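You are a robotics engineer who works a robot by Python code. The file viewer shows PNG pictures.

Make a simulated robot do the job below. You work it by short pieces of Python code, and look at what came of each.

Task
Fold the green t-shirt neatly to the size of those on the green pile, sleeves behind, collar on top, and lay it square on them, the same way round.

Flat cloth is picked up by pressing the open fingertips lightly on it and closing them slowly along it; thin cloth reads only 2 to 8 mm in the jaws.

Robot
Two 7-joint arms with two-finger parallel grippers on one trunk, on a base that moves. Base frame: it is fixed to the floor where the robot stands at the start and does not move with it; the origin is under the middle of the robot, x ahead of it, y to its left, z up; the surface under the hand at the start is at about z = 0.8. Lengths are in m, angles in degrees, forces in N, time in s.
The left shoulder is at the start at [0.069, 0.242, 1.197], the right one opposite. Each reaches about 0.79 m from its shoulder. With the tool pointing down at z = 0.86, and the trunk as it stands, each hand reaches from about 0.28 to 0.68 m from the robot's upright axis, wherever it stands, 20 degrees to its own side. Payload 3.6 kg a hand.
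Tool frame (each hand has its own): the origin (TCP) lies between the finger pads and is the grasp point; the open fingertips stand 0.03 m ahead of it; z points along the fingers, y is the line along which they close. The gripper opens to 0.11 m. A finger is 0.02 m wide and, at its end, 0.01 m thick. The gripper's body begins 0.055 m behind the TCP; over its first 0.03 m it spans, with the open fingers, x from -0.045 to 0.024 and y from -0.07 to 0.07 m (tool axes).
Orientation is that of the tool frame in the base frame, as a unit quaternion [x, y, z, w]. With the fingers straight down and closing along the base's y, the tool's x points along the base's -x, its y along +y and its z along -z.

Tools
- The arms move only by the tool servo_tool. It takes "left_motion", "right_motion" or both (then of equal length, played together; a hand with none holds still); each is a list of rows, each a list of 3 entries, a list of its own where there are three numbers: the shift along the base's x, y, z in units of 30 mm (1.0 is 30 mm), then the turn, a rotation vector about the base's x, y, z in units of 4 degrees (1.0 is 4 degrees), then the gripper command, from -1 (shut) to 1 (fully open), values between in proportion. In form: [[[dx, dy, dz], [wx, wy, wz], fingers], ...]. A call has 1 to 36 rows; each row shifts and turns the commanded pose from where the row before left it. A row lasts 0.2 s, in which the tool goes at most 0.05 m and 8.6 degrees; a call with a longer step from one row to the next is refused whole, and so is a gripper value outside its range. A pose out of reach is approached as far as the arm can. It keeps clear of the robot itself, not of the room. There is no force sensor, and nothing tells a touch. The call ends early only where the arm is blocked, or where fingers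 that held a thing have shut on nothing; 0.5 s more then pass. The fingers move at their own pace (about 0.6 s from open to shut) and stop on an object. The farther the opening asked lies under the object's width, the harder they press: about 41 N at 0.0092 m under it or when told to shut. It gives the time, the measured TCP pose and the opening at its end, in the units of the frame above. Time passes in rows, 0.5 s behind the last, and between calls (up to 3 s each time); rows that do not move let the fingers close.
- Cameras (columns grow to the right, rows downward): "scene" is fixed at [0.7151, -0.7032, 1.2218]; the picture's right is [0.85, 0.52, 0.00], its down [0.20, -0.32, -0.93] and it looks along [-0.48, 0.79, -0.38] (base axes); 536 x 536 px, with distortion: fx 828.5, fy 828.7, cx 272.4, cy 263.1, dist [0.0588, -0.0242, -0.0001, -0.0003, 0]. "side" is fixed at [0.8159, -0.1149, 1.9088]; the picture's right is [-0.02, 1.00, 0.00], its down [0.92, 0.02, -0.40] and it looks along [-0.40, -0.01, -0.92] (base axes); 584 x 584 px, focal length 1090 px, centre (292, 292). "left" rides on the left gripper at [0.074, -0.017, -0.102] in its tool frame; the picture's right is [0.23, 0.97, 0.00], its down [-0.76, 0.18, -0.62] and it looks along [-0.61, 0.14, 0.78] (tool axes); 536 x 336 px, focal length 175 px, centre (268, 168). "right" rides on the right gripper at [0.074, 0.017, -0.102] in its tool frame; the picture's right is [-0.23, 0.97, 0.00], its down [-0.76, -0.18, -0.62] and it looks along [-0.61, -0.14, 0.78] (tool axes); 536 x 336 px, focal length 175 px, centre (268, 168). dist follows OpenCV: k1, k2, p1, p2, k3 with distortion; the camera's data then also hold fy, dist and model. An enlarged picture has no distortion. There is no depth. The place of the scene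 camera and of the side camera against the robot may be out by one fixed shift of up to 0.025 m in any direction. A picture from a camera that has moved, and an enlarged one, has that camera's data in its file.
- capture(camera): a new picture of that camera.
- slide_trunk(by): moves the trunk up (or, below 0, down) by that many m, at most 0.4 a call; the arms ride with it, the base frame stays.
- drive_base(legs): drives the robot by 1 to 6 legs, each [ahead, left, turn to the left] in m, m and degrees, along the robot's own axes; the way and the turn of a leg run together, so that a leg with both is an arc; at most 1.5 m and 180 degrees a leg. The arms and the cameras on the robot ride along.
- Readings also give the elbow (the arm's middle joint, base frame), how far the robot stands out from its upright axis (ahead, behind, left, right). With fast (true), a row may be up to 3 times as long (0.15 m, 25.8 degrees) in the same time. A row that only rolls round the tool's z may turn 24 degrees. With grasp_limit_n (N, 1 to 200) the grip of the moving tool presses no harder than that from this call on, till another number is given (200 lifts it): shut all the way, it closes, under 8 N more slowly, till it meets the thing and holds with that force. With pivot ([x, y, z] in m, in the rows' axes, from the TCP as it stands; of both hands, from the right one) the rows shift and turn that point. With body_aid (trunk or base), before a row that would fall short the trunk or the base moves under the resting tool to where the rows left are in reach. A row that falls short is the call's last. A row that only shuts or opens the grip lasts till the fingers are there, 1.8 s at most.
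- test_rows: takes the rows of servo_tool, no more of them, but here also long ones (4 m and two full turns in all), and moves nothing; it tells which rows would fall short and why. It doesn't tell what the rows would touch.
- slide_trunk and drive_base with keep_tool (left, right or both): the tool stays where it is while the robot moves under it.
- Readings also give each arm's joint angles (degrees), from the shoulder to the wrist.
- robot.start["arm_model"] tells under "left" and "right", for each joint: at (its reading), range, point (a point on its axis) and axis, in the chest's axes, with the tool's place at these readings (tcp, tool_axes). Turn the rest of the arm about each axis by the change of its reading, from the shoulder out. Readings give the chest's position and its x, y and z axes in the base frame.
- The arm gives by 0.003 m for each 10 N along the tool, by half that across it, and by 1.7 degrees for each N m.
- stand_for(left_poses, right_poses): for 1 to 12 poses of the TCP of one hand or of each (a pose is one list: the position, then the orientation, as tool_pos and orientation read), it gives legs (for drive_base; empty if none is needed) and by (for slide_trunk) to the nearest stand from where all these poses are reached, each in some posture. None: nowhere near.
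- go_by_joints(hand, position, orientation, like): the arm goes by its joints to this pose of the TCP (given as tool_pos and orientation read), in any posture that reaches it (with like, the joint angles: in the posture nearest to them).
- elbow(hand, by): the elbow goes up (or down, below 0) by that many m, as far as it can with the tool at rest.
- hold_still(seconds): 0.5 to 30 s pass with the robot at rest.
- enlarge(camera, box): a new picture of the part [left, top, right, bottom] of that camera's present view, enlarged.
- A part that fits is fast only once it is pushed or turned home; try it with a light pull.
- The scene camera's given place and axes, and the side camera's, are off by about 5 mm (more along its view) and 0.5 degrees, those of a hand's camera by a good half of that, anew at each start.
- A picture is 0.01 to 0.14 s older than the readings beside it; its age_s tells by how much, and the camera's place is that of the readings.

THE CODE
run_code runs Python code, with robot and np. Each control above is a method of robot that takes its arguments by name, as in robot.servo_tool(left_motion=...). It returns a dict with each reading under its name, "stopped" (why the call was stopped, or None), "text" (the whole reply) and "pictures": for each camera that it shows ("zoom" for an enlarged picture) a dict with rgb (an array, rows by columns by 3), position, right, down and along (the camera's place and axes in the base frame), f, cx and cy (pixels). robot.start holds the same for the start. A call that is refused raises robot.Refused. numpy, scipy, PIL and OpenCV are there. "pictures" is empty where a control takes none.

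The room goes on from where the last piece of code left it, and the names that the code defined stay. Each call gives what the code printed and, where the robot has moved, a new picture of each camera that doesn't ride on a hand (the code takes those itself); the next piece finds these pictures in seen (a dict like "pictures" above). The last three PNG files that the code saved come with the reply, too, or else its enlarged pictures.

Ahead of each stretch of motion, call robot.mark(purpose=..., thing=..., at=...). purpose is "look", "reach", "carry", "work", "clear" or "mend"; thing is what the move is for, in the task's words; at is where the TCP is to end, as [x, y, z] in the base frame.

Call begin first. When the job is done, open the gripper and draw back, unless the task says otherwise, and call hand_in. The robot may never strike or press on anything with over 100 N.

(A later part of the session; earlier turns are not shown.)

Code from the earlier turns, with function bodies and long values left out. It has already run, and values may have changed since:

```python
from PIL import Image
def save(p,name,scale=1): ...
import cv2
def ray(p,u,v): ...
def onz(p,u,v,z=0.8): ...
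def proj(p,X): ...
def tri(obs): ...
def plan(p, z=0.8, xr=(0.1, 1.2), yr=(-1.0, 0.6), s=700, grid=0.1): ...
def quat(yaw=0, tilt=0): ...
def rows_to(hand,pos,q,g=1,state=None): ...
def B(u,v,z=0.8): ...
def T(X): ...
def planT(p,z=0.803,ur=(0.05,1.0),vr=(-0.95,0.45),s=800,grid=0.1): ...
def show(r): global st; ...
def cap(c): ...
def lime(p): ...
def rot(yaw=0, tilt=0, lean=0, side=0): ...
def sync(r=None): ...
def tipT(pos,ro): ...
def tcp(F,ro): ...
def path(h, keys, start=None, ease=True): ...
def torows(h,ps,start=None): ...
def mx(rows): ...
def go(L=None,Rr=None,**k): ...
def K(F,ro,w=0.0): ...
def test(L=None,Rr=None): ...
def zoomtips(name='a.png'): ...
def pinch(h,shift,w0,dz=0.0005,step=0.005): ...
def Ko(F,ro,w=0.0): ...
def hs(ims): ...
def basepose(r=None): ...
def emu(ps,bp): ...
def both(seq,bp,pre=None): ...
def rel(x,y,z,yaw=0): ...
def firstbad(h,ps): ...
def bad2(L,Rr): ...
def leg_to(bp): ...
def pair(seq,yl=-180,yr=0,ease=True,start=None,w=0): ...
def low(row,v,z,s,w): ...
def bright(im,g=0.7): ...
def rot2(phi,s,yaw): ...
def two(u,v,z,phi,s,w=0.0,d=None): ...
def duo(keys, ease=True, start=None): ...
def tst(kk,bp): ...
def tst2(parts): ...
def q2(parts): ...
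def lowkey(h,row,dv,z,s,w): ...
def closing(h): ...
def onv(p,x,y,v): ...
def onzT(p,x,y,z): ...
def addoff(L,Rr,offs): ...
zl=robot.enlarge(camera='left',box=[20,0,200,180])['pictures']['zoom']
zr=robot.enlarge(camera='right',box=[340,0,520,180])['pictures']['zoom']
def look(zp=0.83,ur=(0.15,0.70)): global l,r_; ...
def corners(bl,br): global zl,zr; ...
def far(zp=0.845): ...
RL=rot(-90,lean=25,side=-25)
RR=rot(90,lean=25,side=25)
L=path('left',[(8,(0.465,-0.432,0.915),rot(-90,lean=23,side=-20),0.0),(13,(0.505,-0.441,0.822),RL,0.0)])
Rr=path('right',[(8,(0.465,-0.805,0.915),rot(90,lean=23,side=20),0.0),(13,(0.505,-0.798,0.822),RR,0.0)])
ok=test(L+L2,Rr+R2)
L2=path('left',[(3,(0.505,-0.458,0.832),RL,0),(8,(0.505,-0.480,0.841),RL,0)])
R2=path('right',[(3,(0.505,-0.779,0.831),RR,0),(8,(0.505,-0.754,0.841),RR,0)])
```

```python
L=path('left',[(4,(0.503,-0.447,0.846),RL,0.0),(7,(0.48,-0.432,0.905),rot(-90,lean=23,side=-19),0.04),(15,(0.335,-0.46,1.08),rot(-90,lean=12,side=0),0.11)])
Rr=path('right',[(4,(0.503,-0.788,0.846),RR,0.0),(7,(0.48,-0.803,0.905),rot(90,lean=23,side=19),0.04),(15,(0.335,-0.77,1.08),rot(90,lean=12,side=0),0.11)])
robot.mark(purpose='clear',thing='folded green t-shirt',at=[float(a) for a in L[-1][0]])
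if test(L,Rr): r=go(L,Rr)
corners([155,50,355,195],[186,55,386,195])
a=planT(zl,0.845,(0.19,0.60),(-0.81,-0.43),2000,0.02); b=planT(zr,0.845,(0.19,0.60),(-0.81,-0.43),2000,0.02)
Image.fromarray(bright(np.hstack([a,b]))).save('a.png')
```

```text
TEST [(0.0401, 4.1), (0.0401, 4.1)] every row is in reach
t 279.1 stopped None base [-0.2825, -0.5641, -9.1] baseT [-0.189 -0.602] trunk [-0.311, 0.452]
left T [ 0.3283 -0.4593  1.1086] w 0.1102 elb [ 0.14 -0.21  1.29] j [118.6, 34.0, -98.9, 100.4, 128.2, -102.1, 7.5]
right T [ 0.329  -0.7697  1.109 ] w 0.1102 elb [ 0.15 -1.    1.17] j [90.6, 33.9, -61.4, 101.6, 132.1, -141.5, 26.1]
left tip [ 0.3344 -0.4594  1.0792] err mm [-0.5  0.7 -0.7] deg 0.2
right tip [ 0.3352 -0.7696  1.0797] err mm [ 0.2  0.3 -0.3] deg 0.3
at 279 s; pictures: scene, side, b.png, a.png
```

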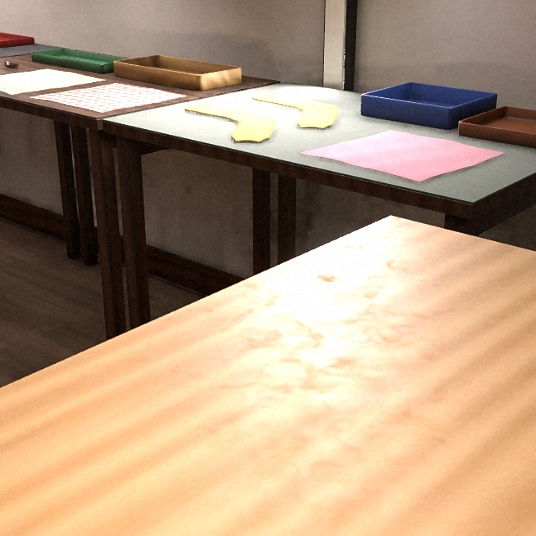

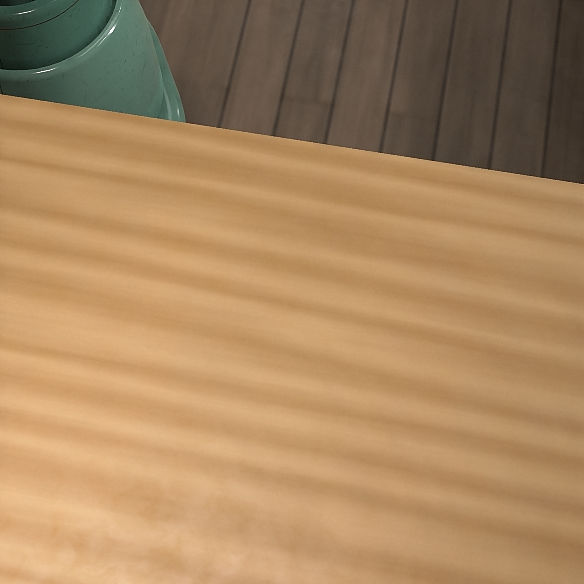

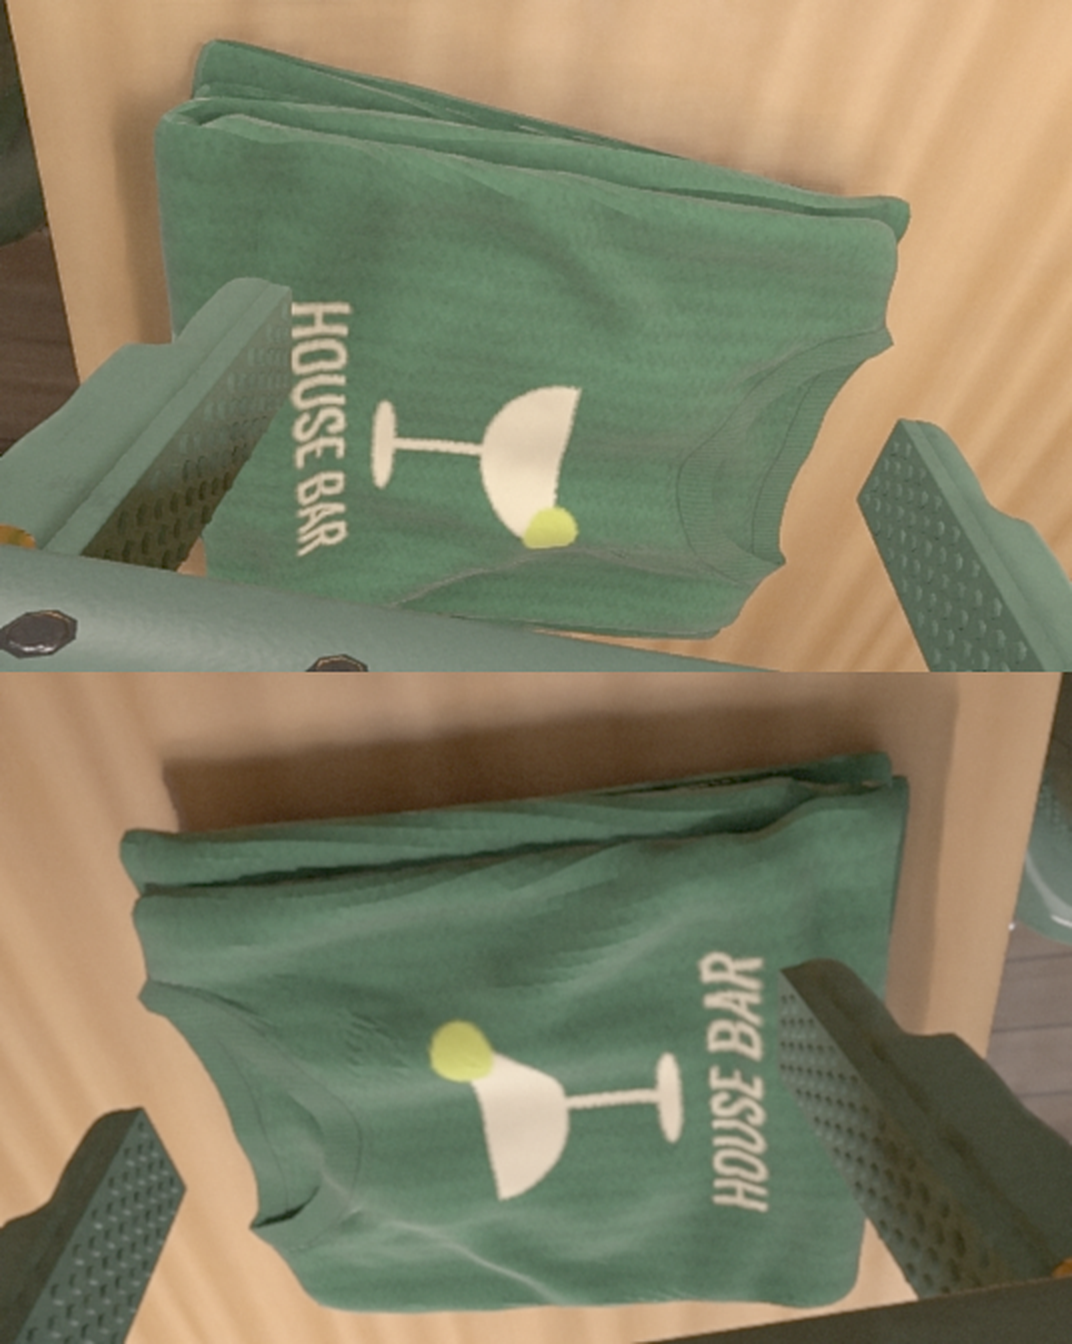

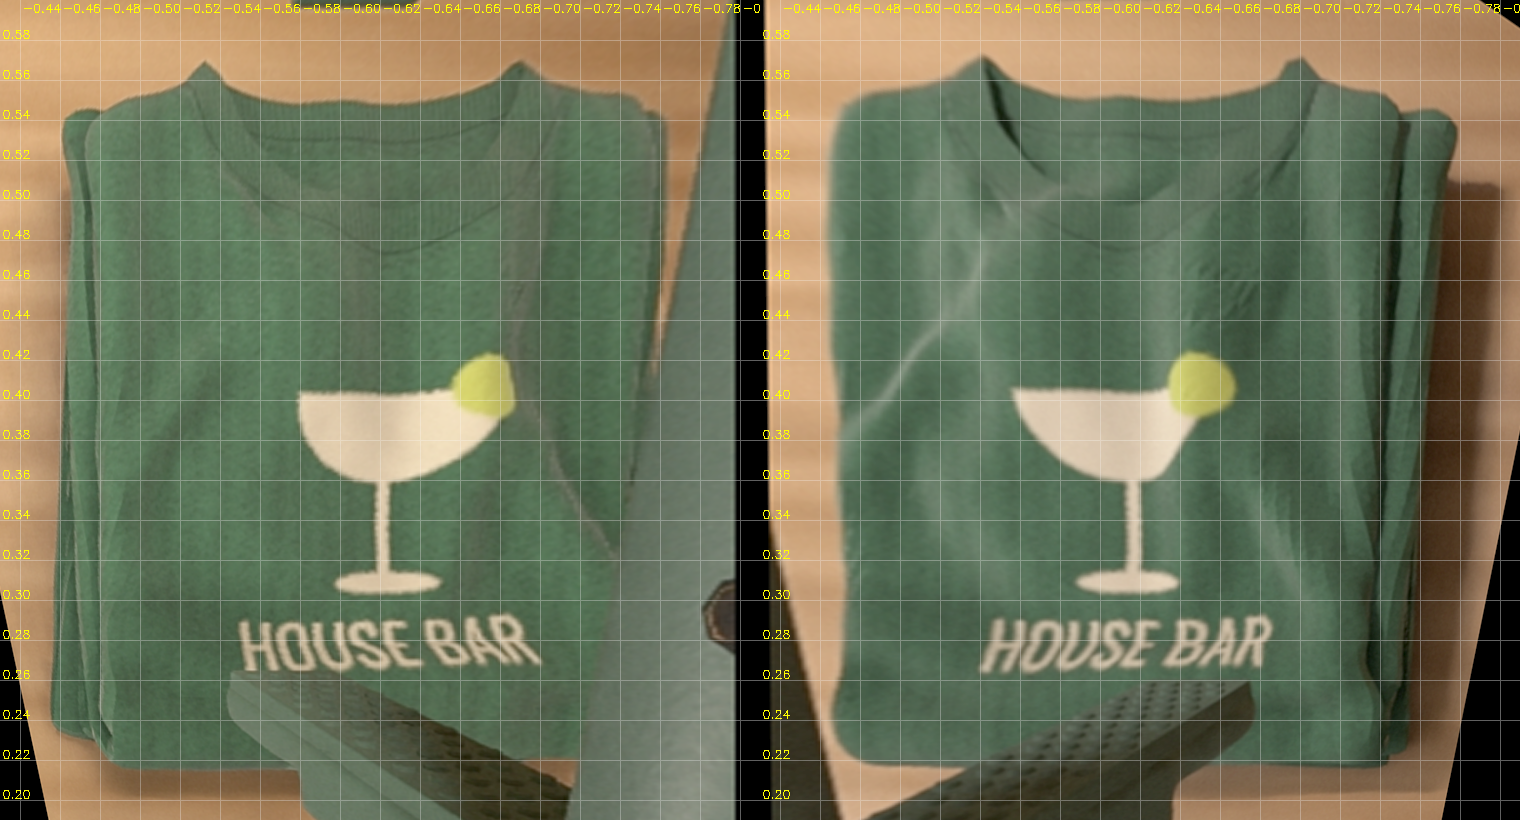

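```python
RL=rot(-90,lean=25,side=-28); RR=rot(90,lean=25,side=28)
L=path('left',[(7,(0.49,-0.432,0.905),rot(-90,lean=23,side=-22),0.0),(11,(0.528,-0.440,0.838),RL,0.0),(13,(0.529,-0.456,0.835),RL,0),(16,(0.529,-0.478,0.841),RL,0),(20,(0.529,-0.491,0.842),RL,0)],ease=False)
Rr=path('right',[(7,(0.49,-0.805,0.905),rot(90,lean=23,side=22),0.0),(11,(0.528,-0.799,0.837),RR,0.0),(13,(0.529,-0.782,0.834),RR,0),(16,(0.529,-0.757,0.841),RR,0),(20,(0.529,-0.743,0.842),RR,0)],ease=False)
ok=test(L,Rr)
rows=torows('left',L); print([round(float(np.linalg.norm(x[0])*0.03),3) for x in rows])
```

```text
TEST [(0.0421, 3.5), (0.0423, 3.5)] every row is in reach
[0.042, 0.039, 0.037, 0.034, 0.031, 0.028, 0.025, 0.025, 0.024, 0.019, 0.01, 0.007, 0.009, 0.008, 0.008, 0.006, 0.004, 0.004, 0.003, 0.002]
at 279 s; pictures: scene, side
```

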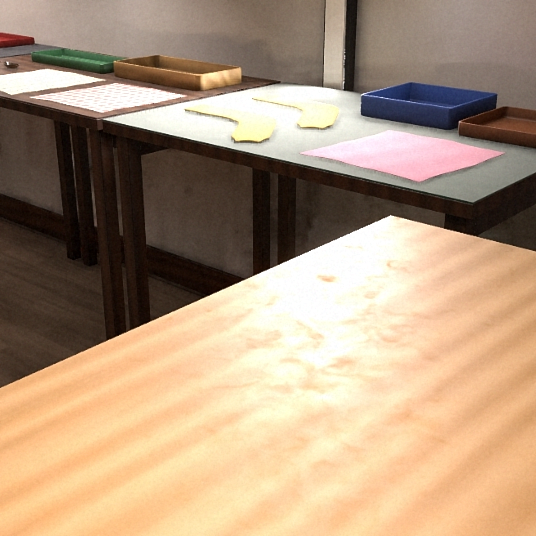

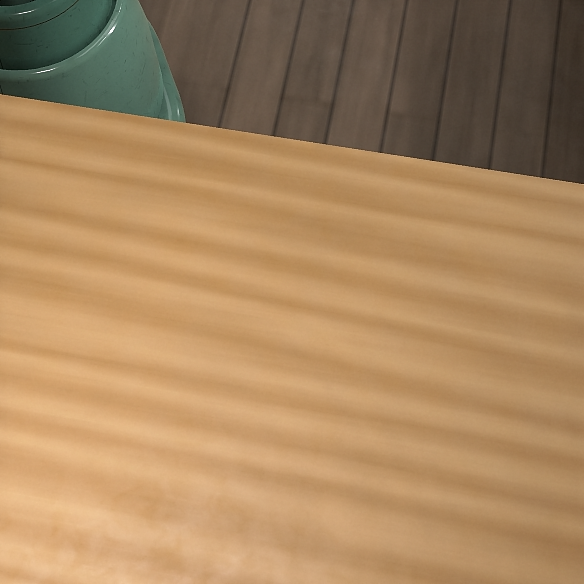

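```python
L=path('left',[(1,(0.341,-0.459,1.074),rot(-90,lean=12.4,side=-0.8),0.10),(8,(0.49,-0.432,0.905),rot(-90,lean=23,side=-22),0.0),(12,(0.528,-0.440,0.838),RL,0.0),(14,(0.529,-0.456,0.835),RL,0),(17,(0.529,-0.478,0.841),RL,0),(21,(0.529,-0.491,0.842),RL,0)],ease=False)
Rr=path('right',[(1,(0.341,-0.771,1.074),rot(90,lean=12.4,side=0.8),0.10),(8,(0.49,-0.805,0.905),rot(90,lean=23,side=22),0.0),(12,(0.528,-0.799,0.837),RR,0.0),(14,(0.529,-0.782,0.834),RR,0),(17,(0.529,-0.757,0.841),RR,0),(21,(0.529,-0.743,0.842),RR,0)],ease=False)
robot.mark(purpose='work',thing='hem corners of the green t-shirt',at=[float(a) for a in L[-1][0]])
if test(L,Rr): r=go(L,Rr)
look(0.835,(0.3,0.65))
corners([130,70,330,195],[206,70,406,195])
```

```text
TEST [(0.0399, 3.4), (0.0402, 3.4)] every row is in reach
t 283.8 stopped None base [-0.2825, -0.5641, -9.1] baseT [-0.189 -0.602] trunk [-0.311, 0.452]
left T [ 0.5157 -0.4775  0.8658] w 0.0 elb [ 0.17 -0.3   1.09] j [76.6, 16.3, -79.5, 42.1, 103.0, -51.1, -52.9]
right T [ 0.5165 -0.755   0.8657] w 0.0 elb [ 0.15 -0.88  1.04] j [62.8, 9.4, -29.4, 42.0, 71.0, -72.1, -57.6]
left tip [ 0.5283 -0.4902  0.8418] err mm [-0.6  0.7 -0.2] deg 0.2
right tip [ 0.5291 -0.7423  0.8417] err mm [ 0.1  0.7 -0.3] deg 0.1
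at 284 s; pictures: scene, side, c.png, a.png, b.png
```

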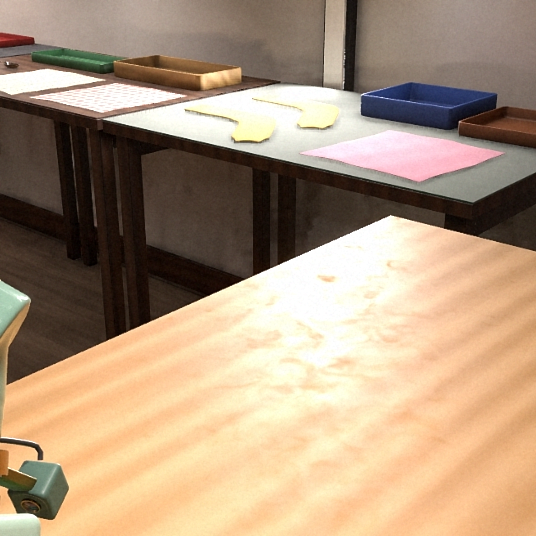

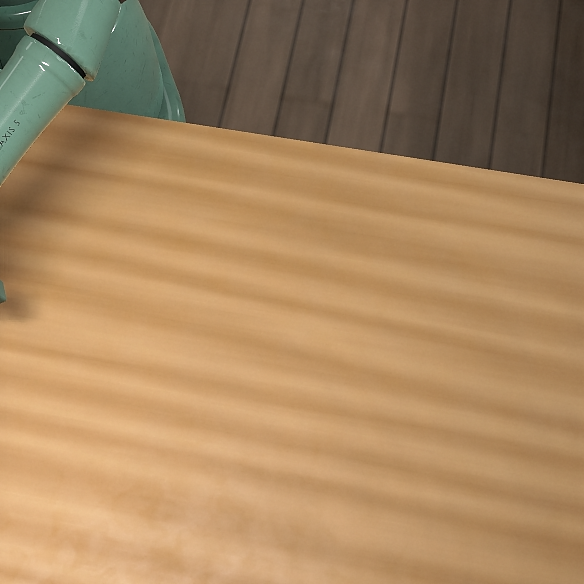

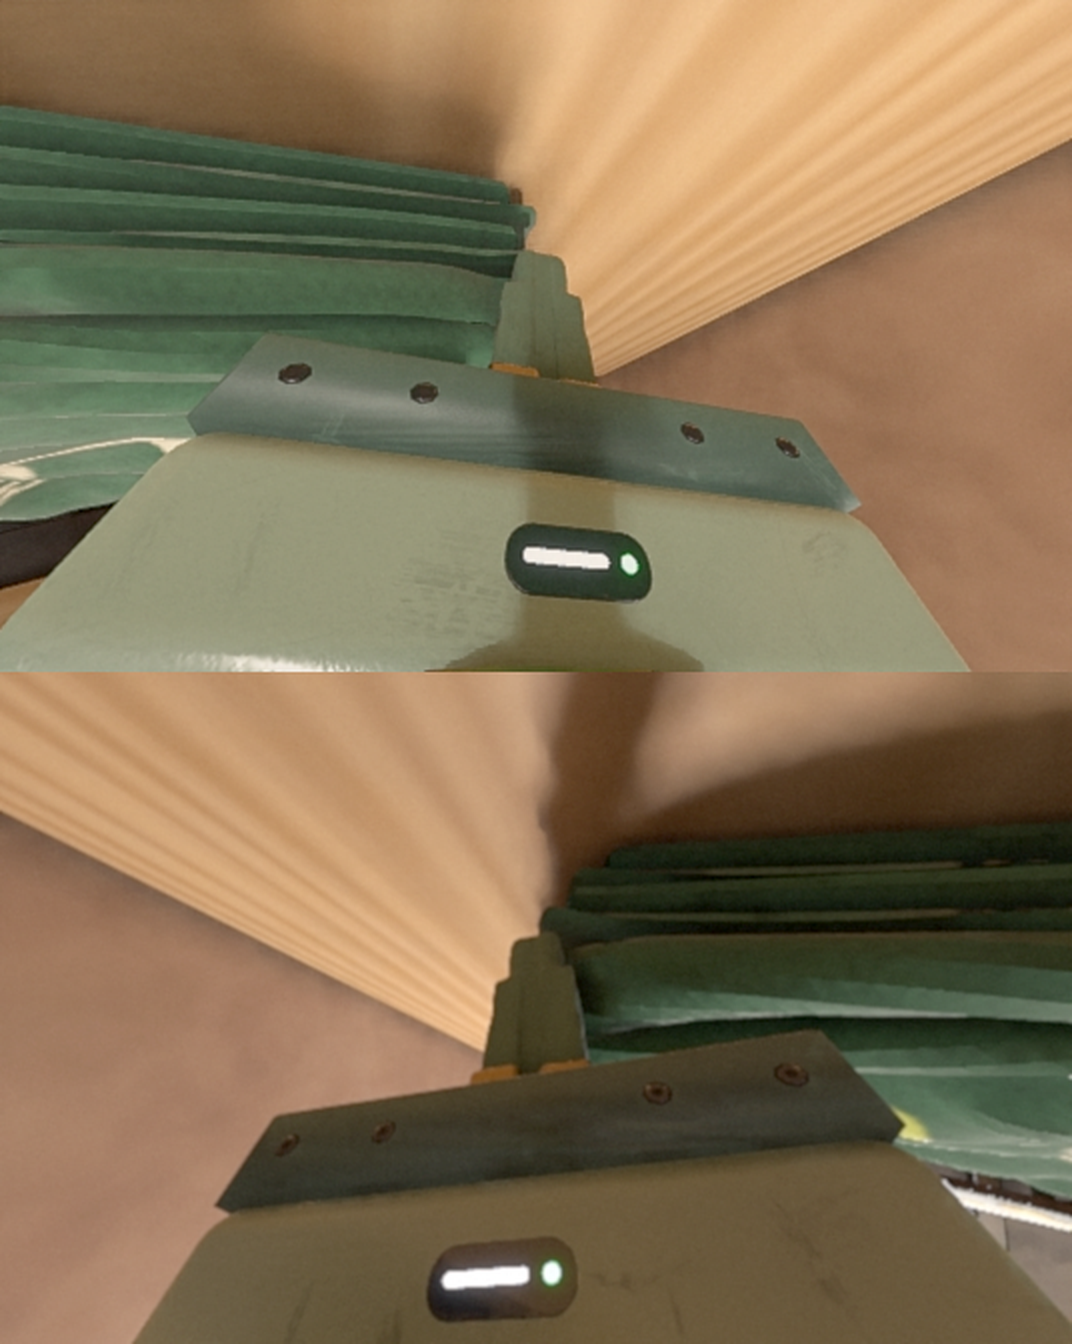

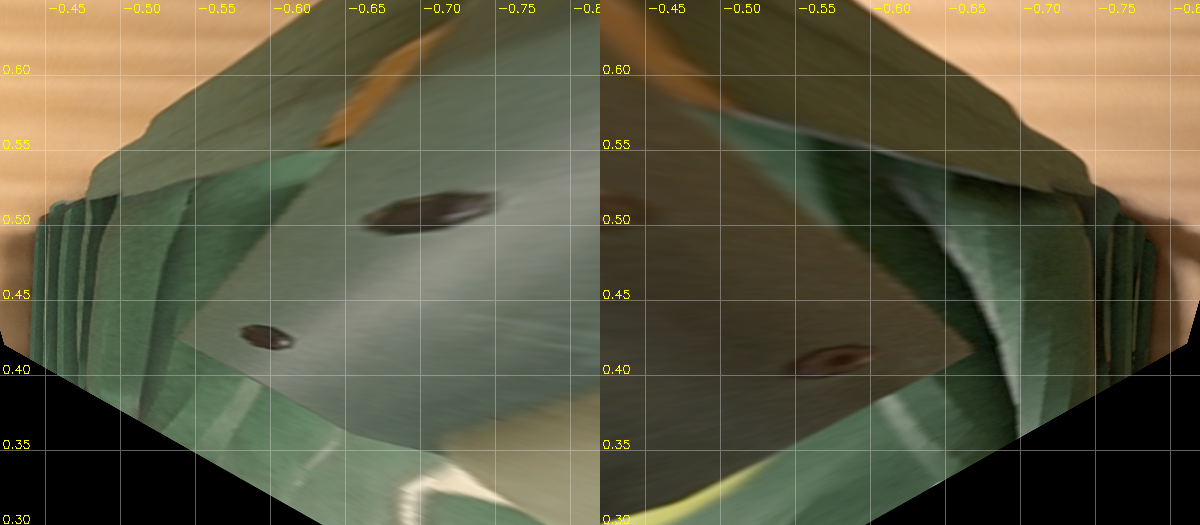

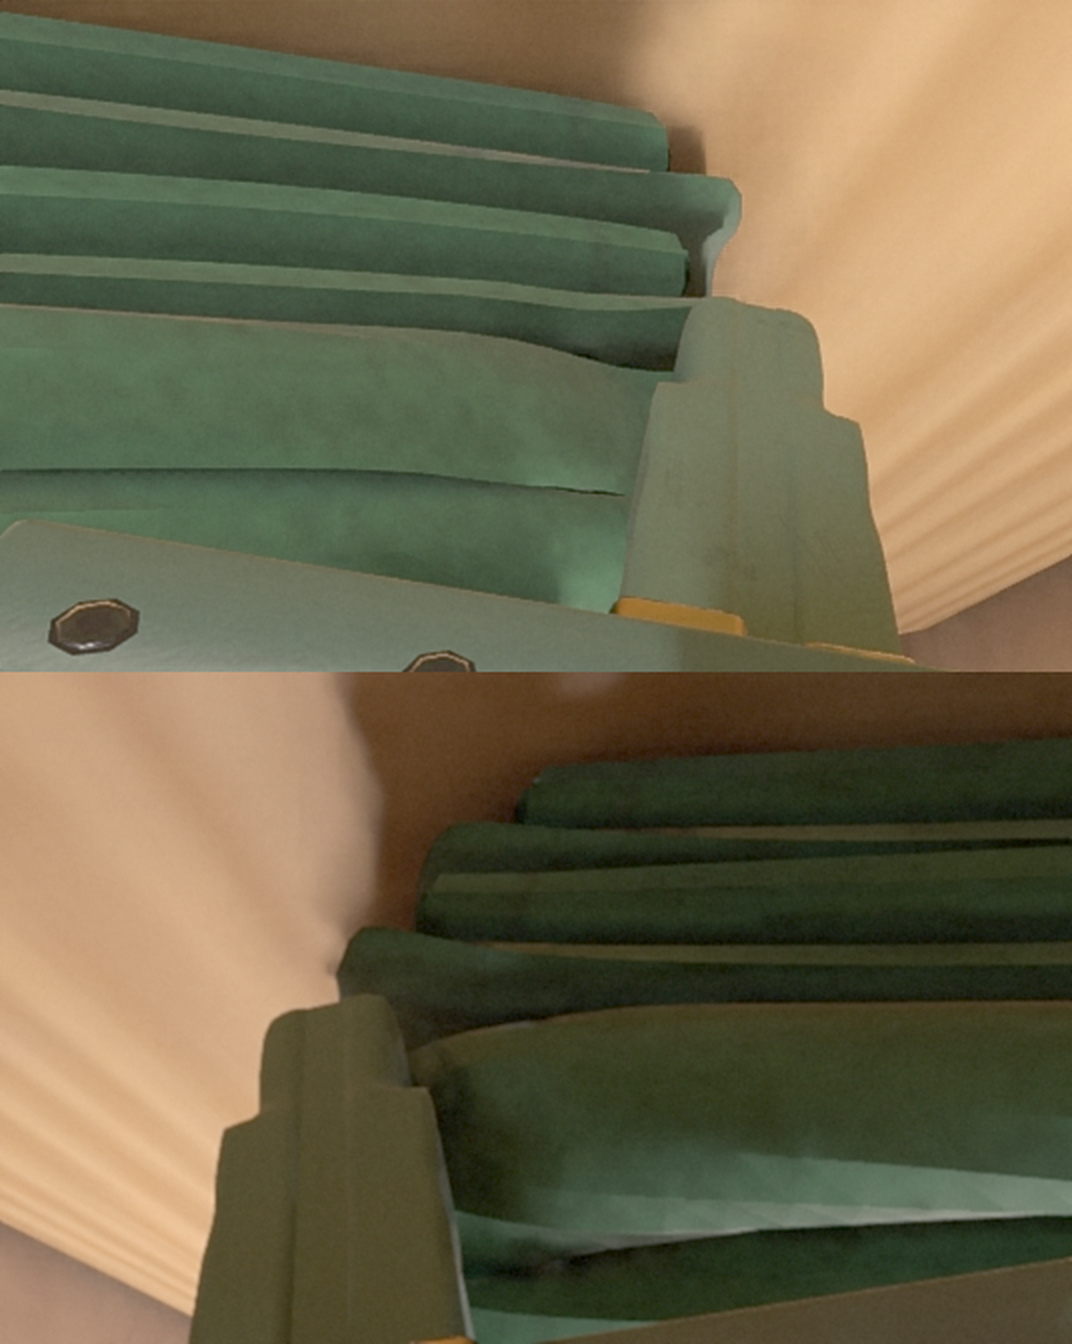

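```python
L=path('left',[(5,(0.528,-0.452,0.847),RL,0.0),(8,(0.50,-0.435,0.905),rot(-90,lean=23,side=-21),0.04),(17,(0.35,-0.46,1.10),rot(-90,lean=12,side=0),0.11)])
Rr=path('right',[(5,(0.528,-0.783,0.847),RR,0.0),(8,(0.50,-0.800,0.905),rot(90,lean=23,side=21),0.04),(17,(0.35,-0.77,1.10),rot(90,lean=12,side=0),0.11)])
robot.mark(purpose='clear',thing='folded green t-shirt',at=[float(a) for a in L[-1][0]])
if test(L,Rr): r=go(L,Rr)
corners([150,50,350,195],[190,55,390,195])
a=planT(zl,0.845,(0.19,0.60),(-0.81,-0.43),2000,0.02); b=planT(zr,0.845,(0.19,0.60),(-0.81,-0.43),2000,0.02)
Image.fromarray(bright(np.hstack([a,b]))).save('a.png')
```

```text
TEST [(0.0415, 4.0), (0.0415, 4.0)] every row is in reach
t 287.8 stopped None base [-0.2825, -0.5642, -9.1] baseT [-0.189 -0.602] trunk [-0.311, 0.452]
left T [ 0.3428 -0.4598  1.1291] w 0.1102 elb [ 0.14 -0.22  1.3 ] j [120.4, 31.9, -99.0, 95.0, 131.3, -103.9, 4.8]
right T [ 0.3434 -0.7693  1.1287] w 0.1102 elb [ 0.16 -0.99  1.19] j [94.3, 32.5, -62.9, 96.6, 132.8, -140.8, 23.4]
left tip [ 0.349  -0.4598  1.0997] err mm [-0.9  0.2 -0.2] deg 0.2
right tip [ 0.3498 -0.7692  1.0994] err mm [-0.3  0.7 -0.6] deg 0.3
at 288 s; pictures: scene, side, b.png, a.png
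```

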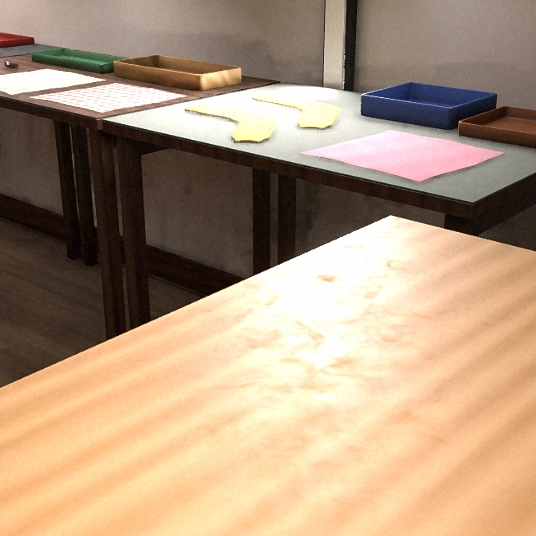

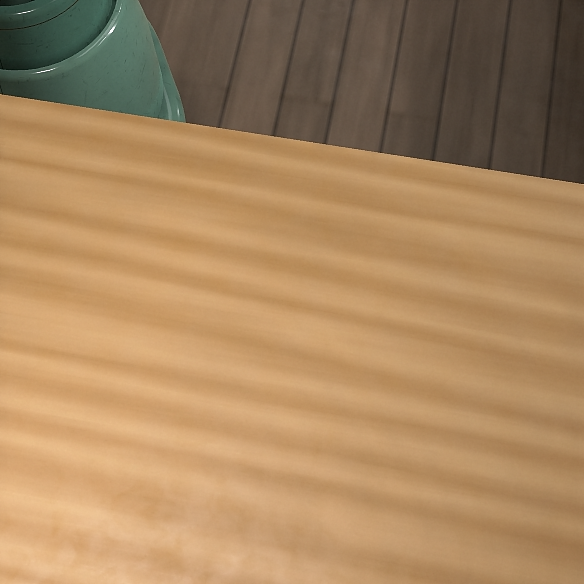

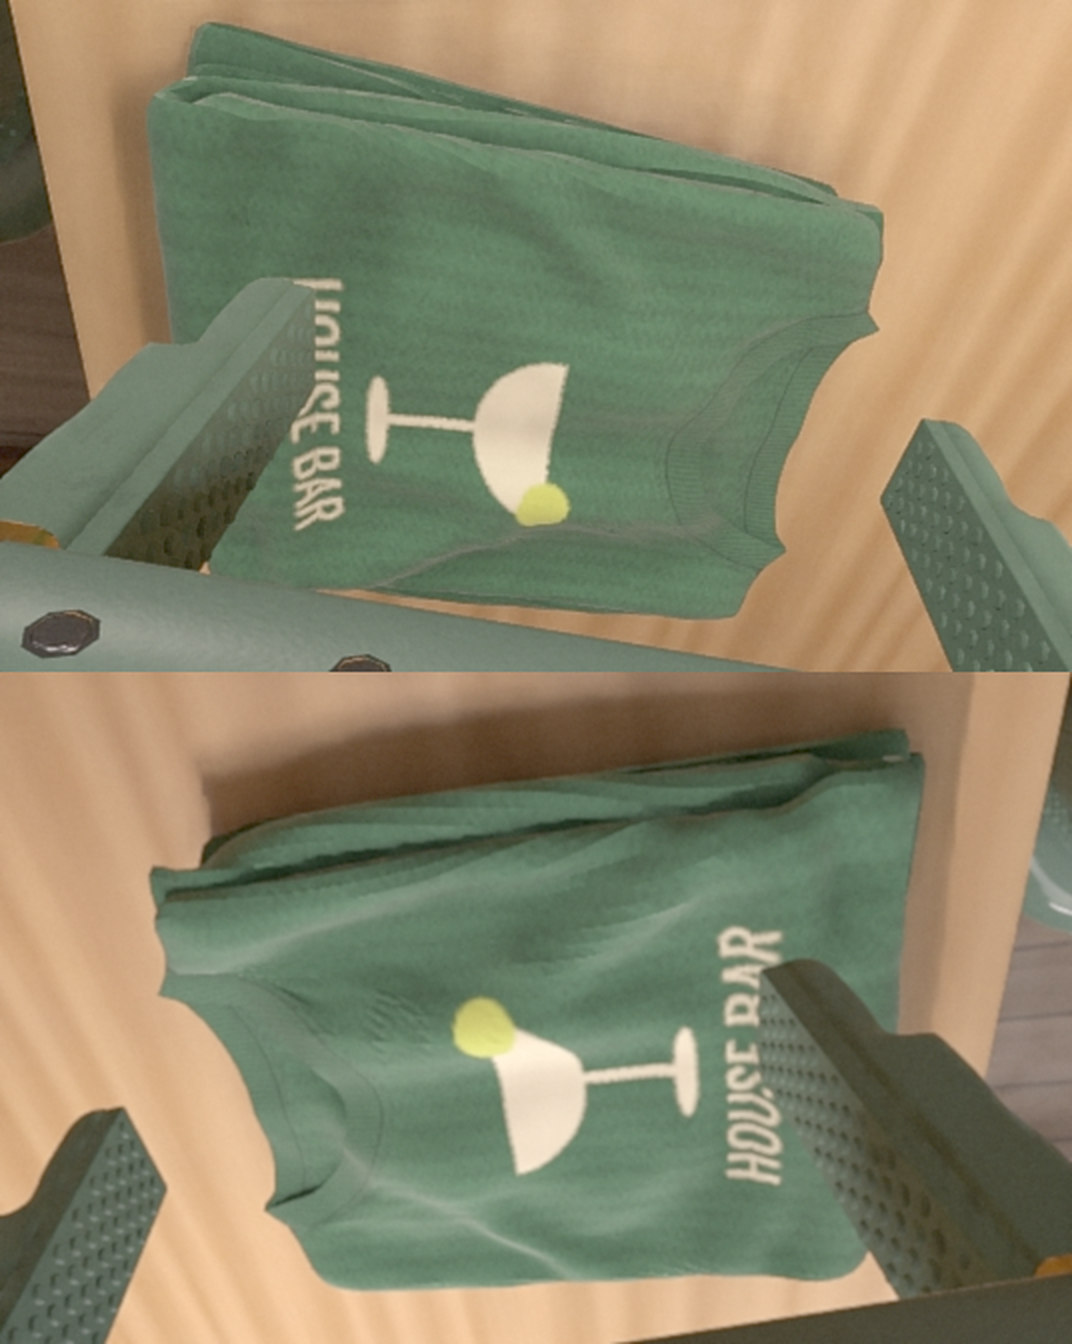

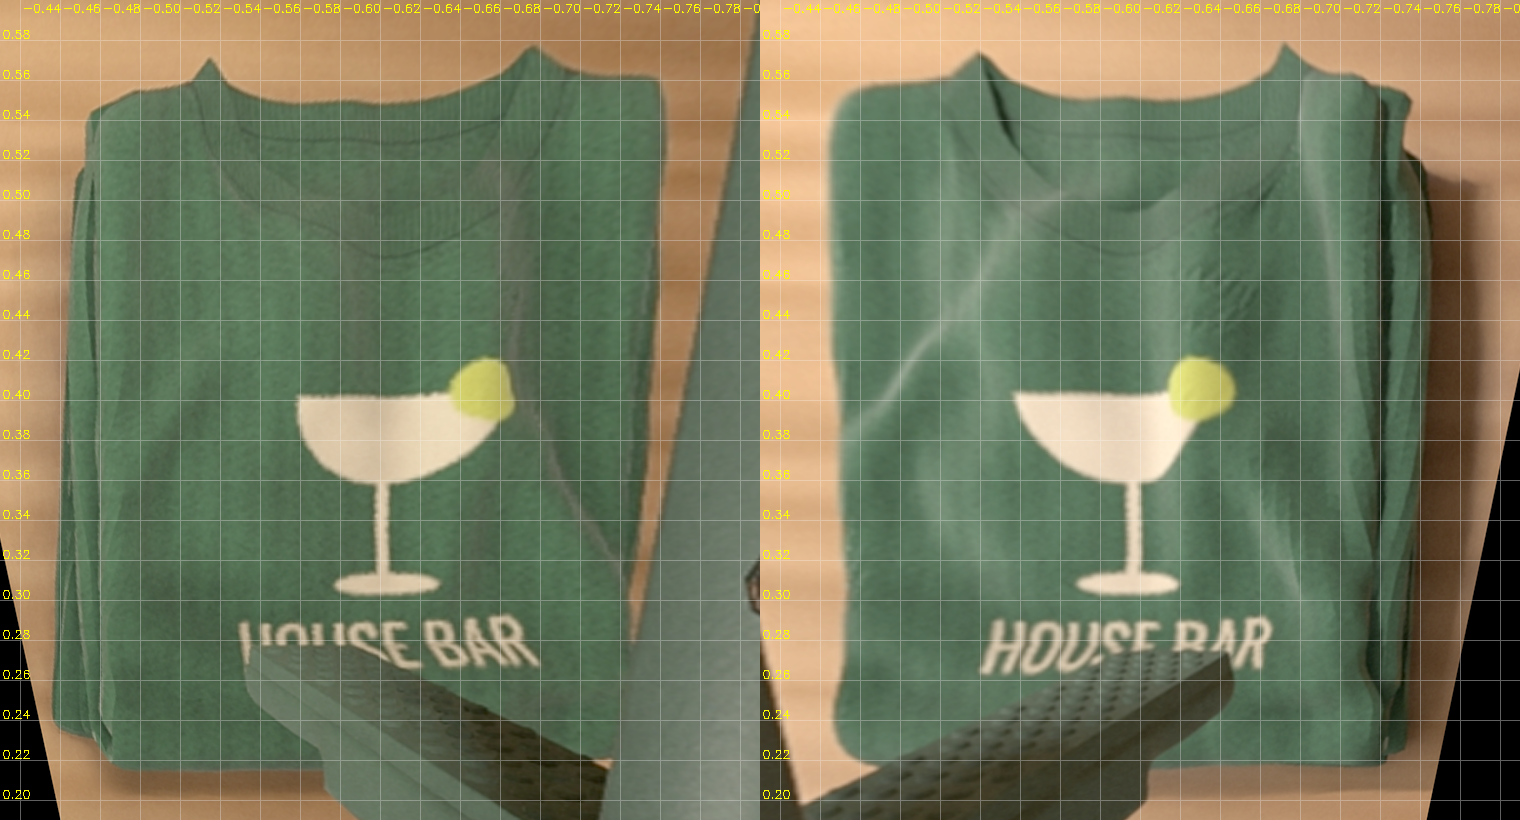

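```python
prev=(zl['rgb'].astype(float),zr['rgb'].astype(float))
corners([150,50,350,195],[190,55,390,195])
g=lambda x: cv2.GaussianBlur(x.astype(np.float32),(0,0),2)
print([float(np.percentile(np.abs(g(a)-g(b['rgb'])),99.5).round(1)) for a,b in zip(prev,(zl,zr))])
look(0.85,(0.15,0.65))
```

```text
[11.899999618530273, 3.200000047683716]
at 288 s; pictures: b.png, c.png, a.png
```

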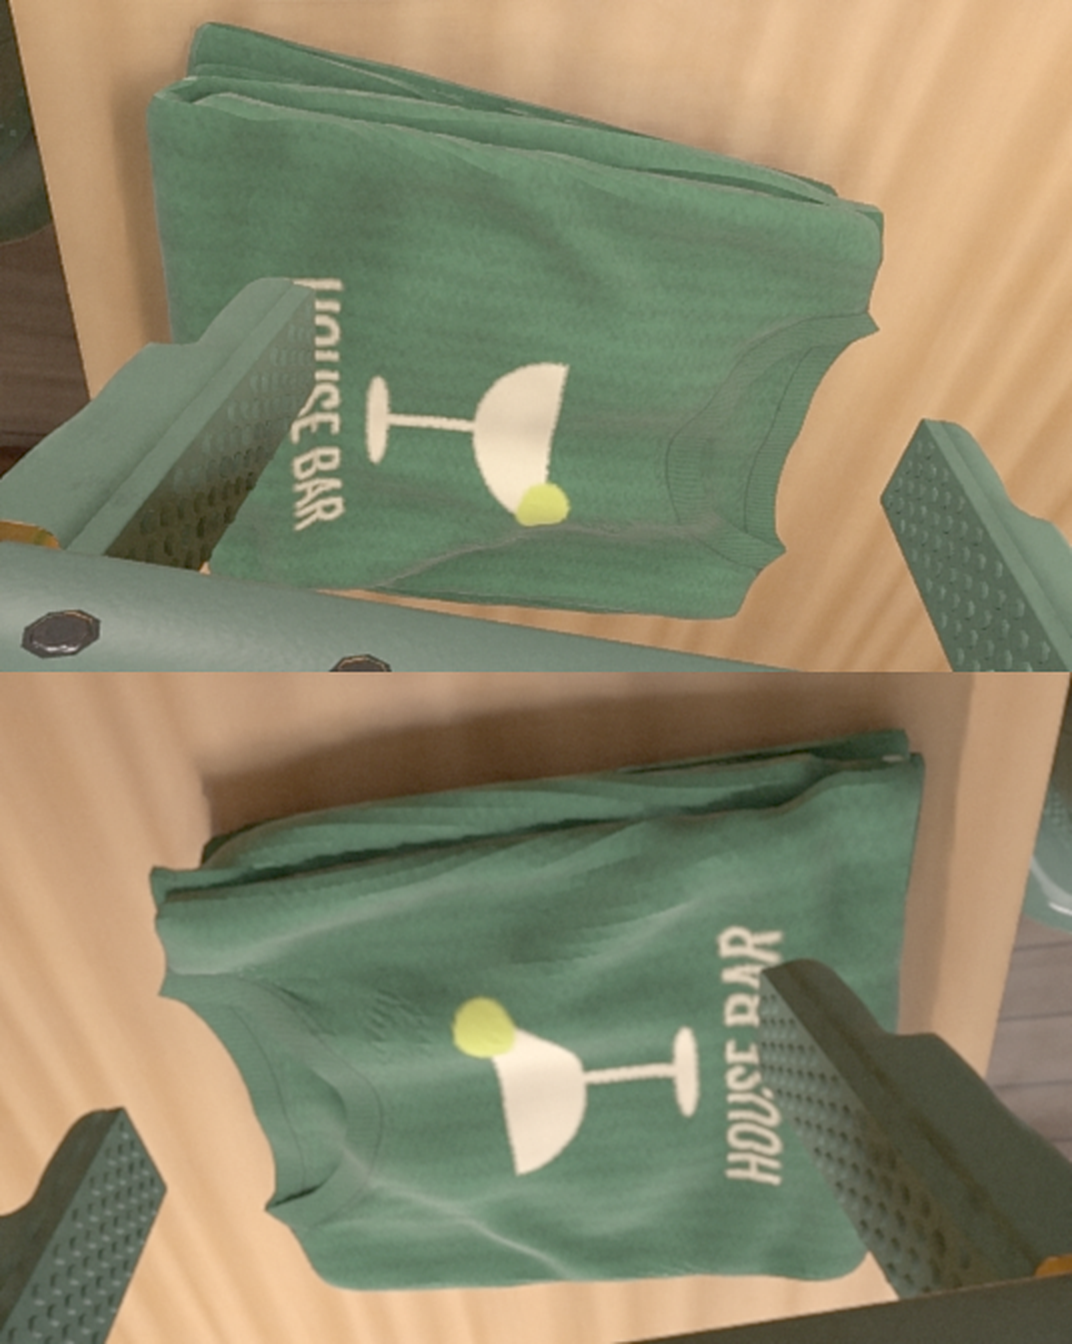

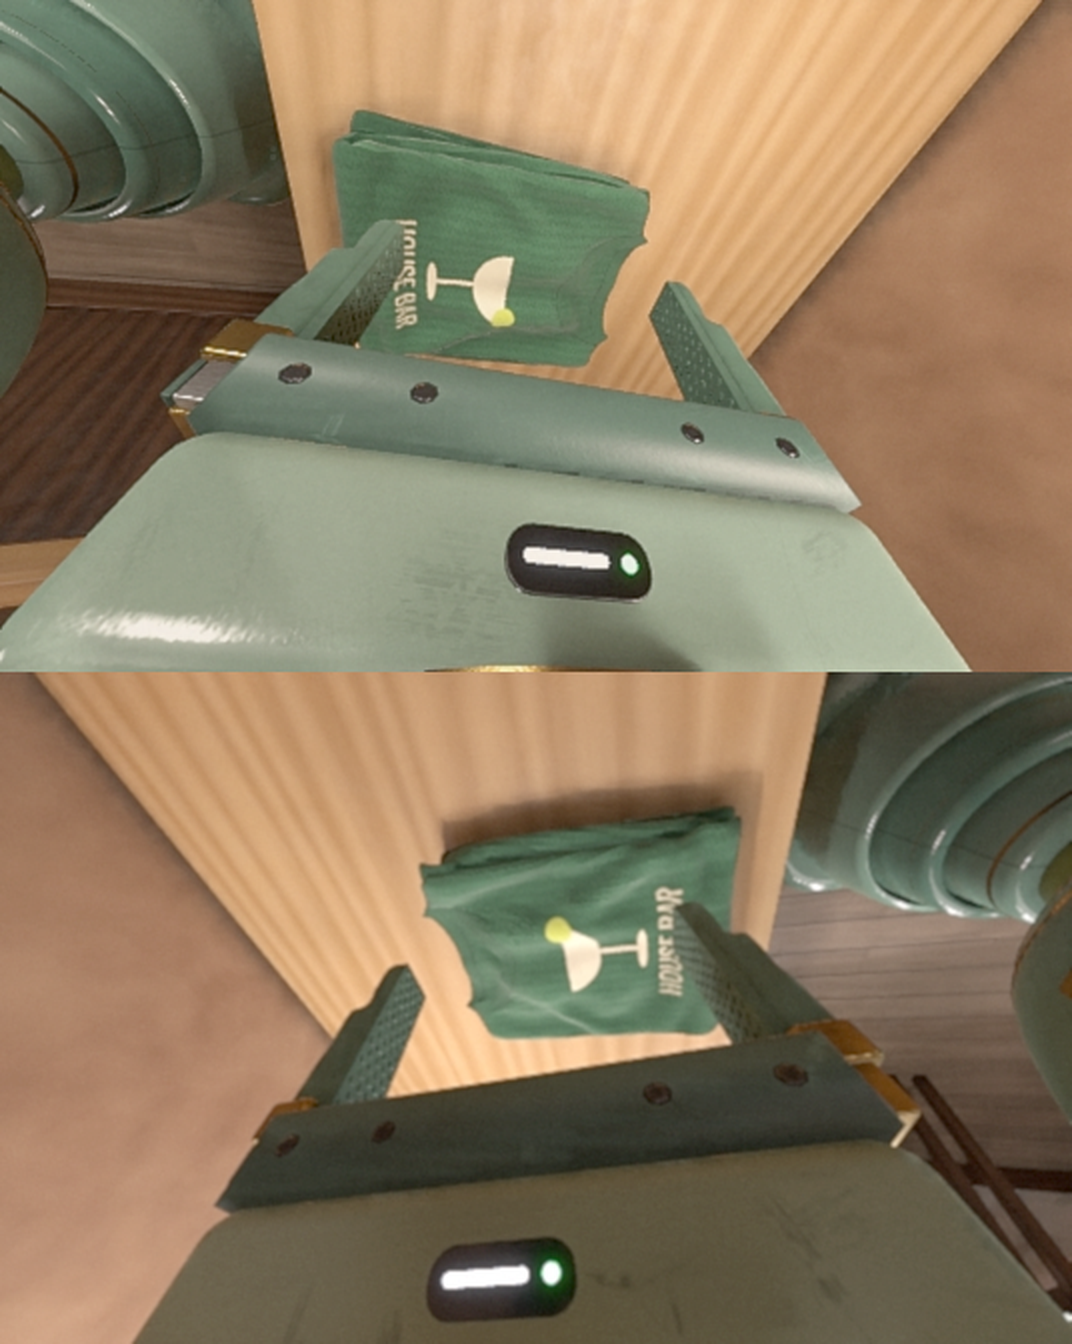

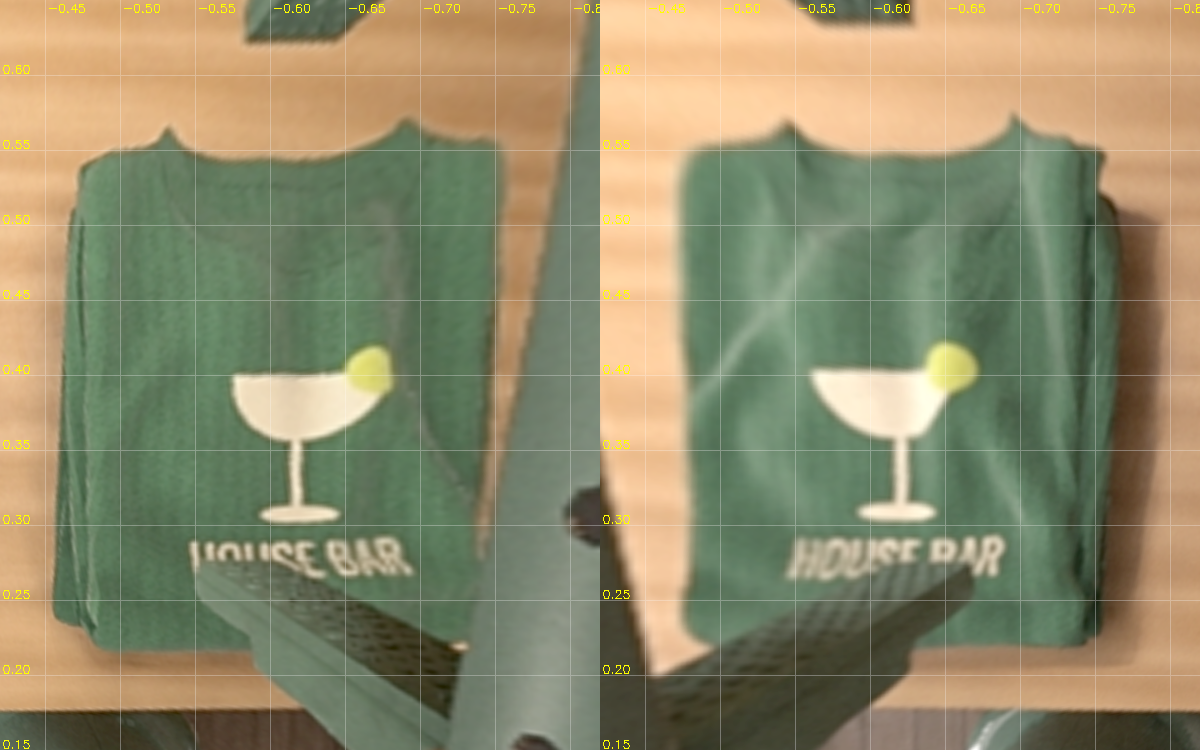

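Request:
hand_in()

```text
Handed in.
```

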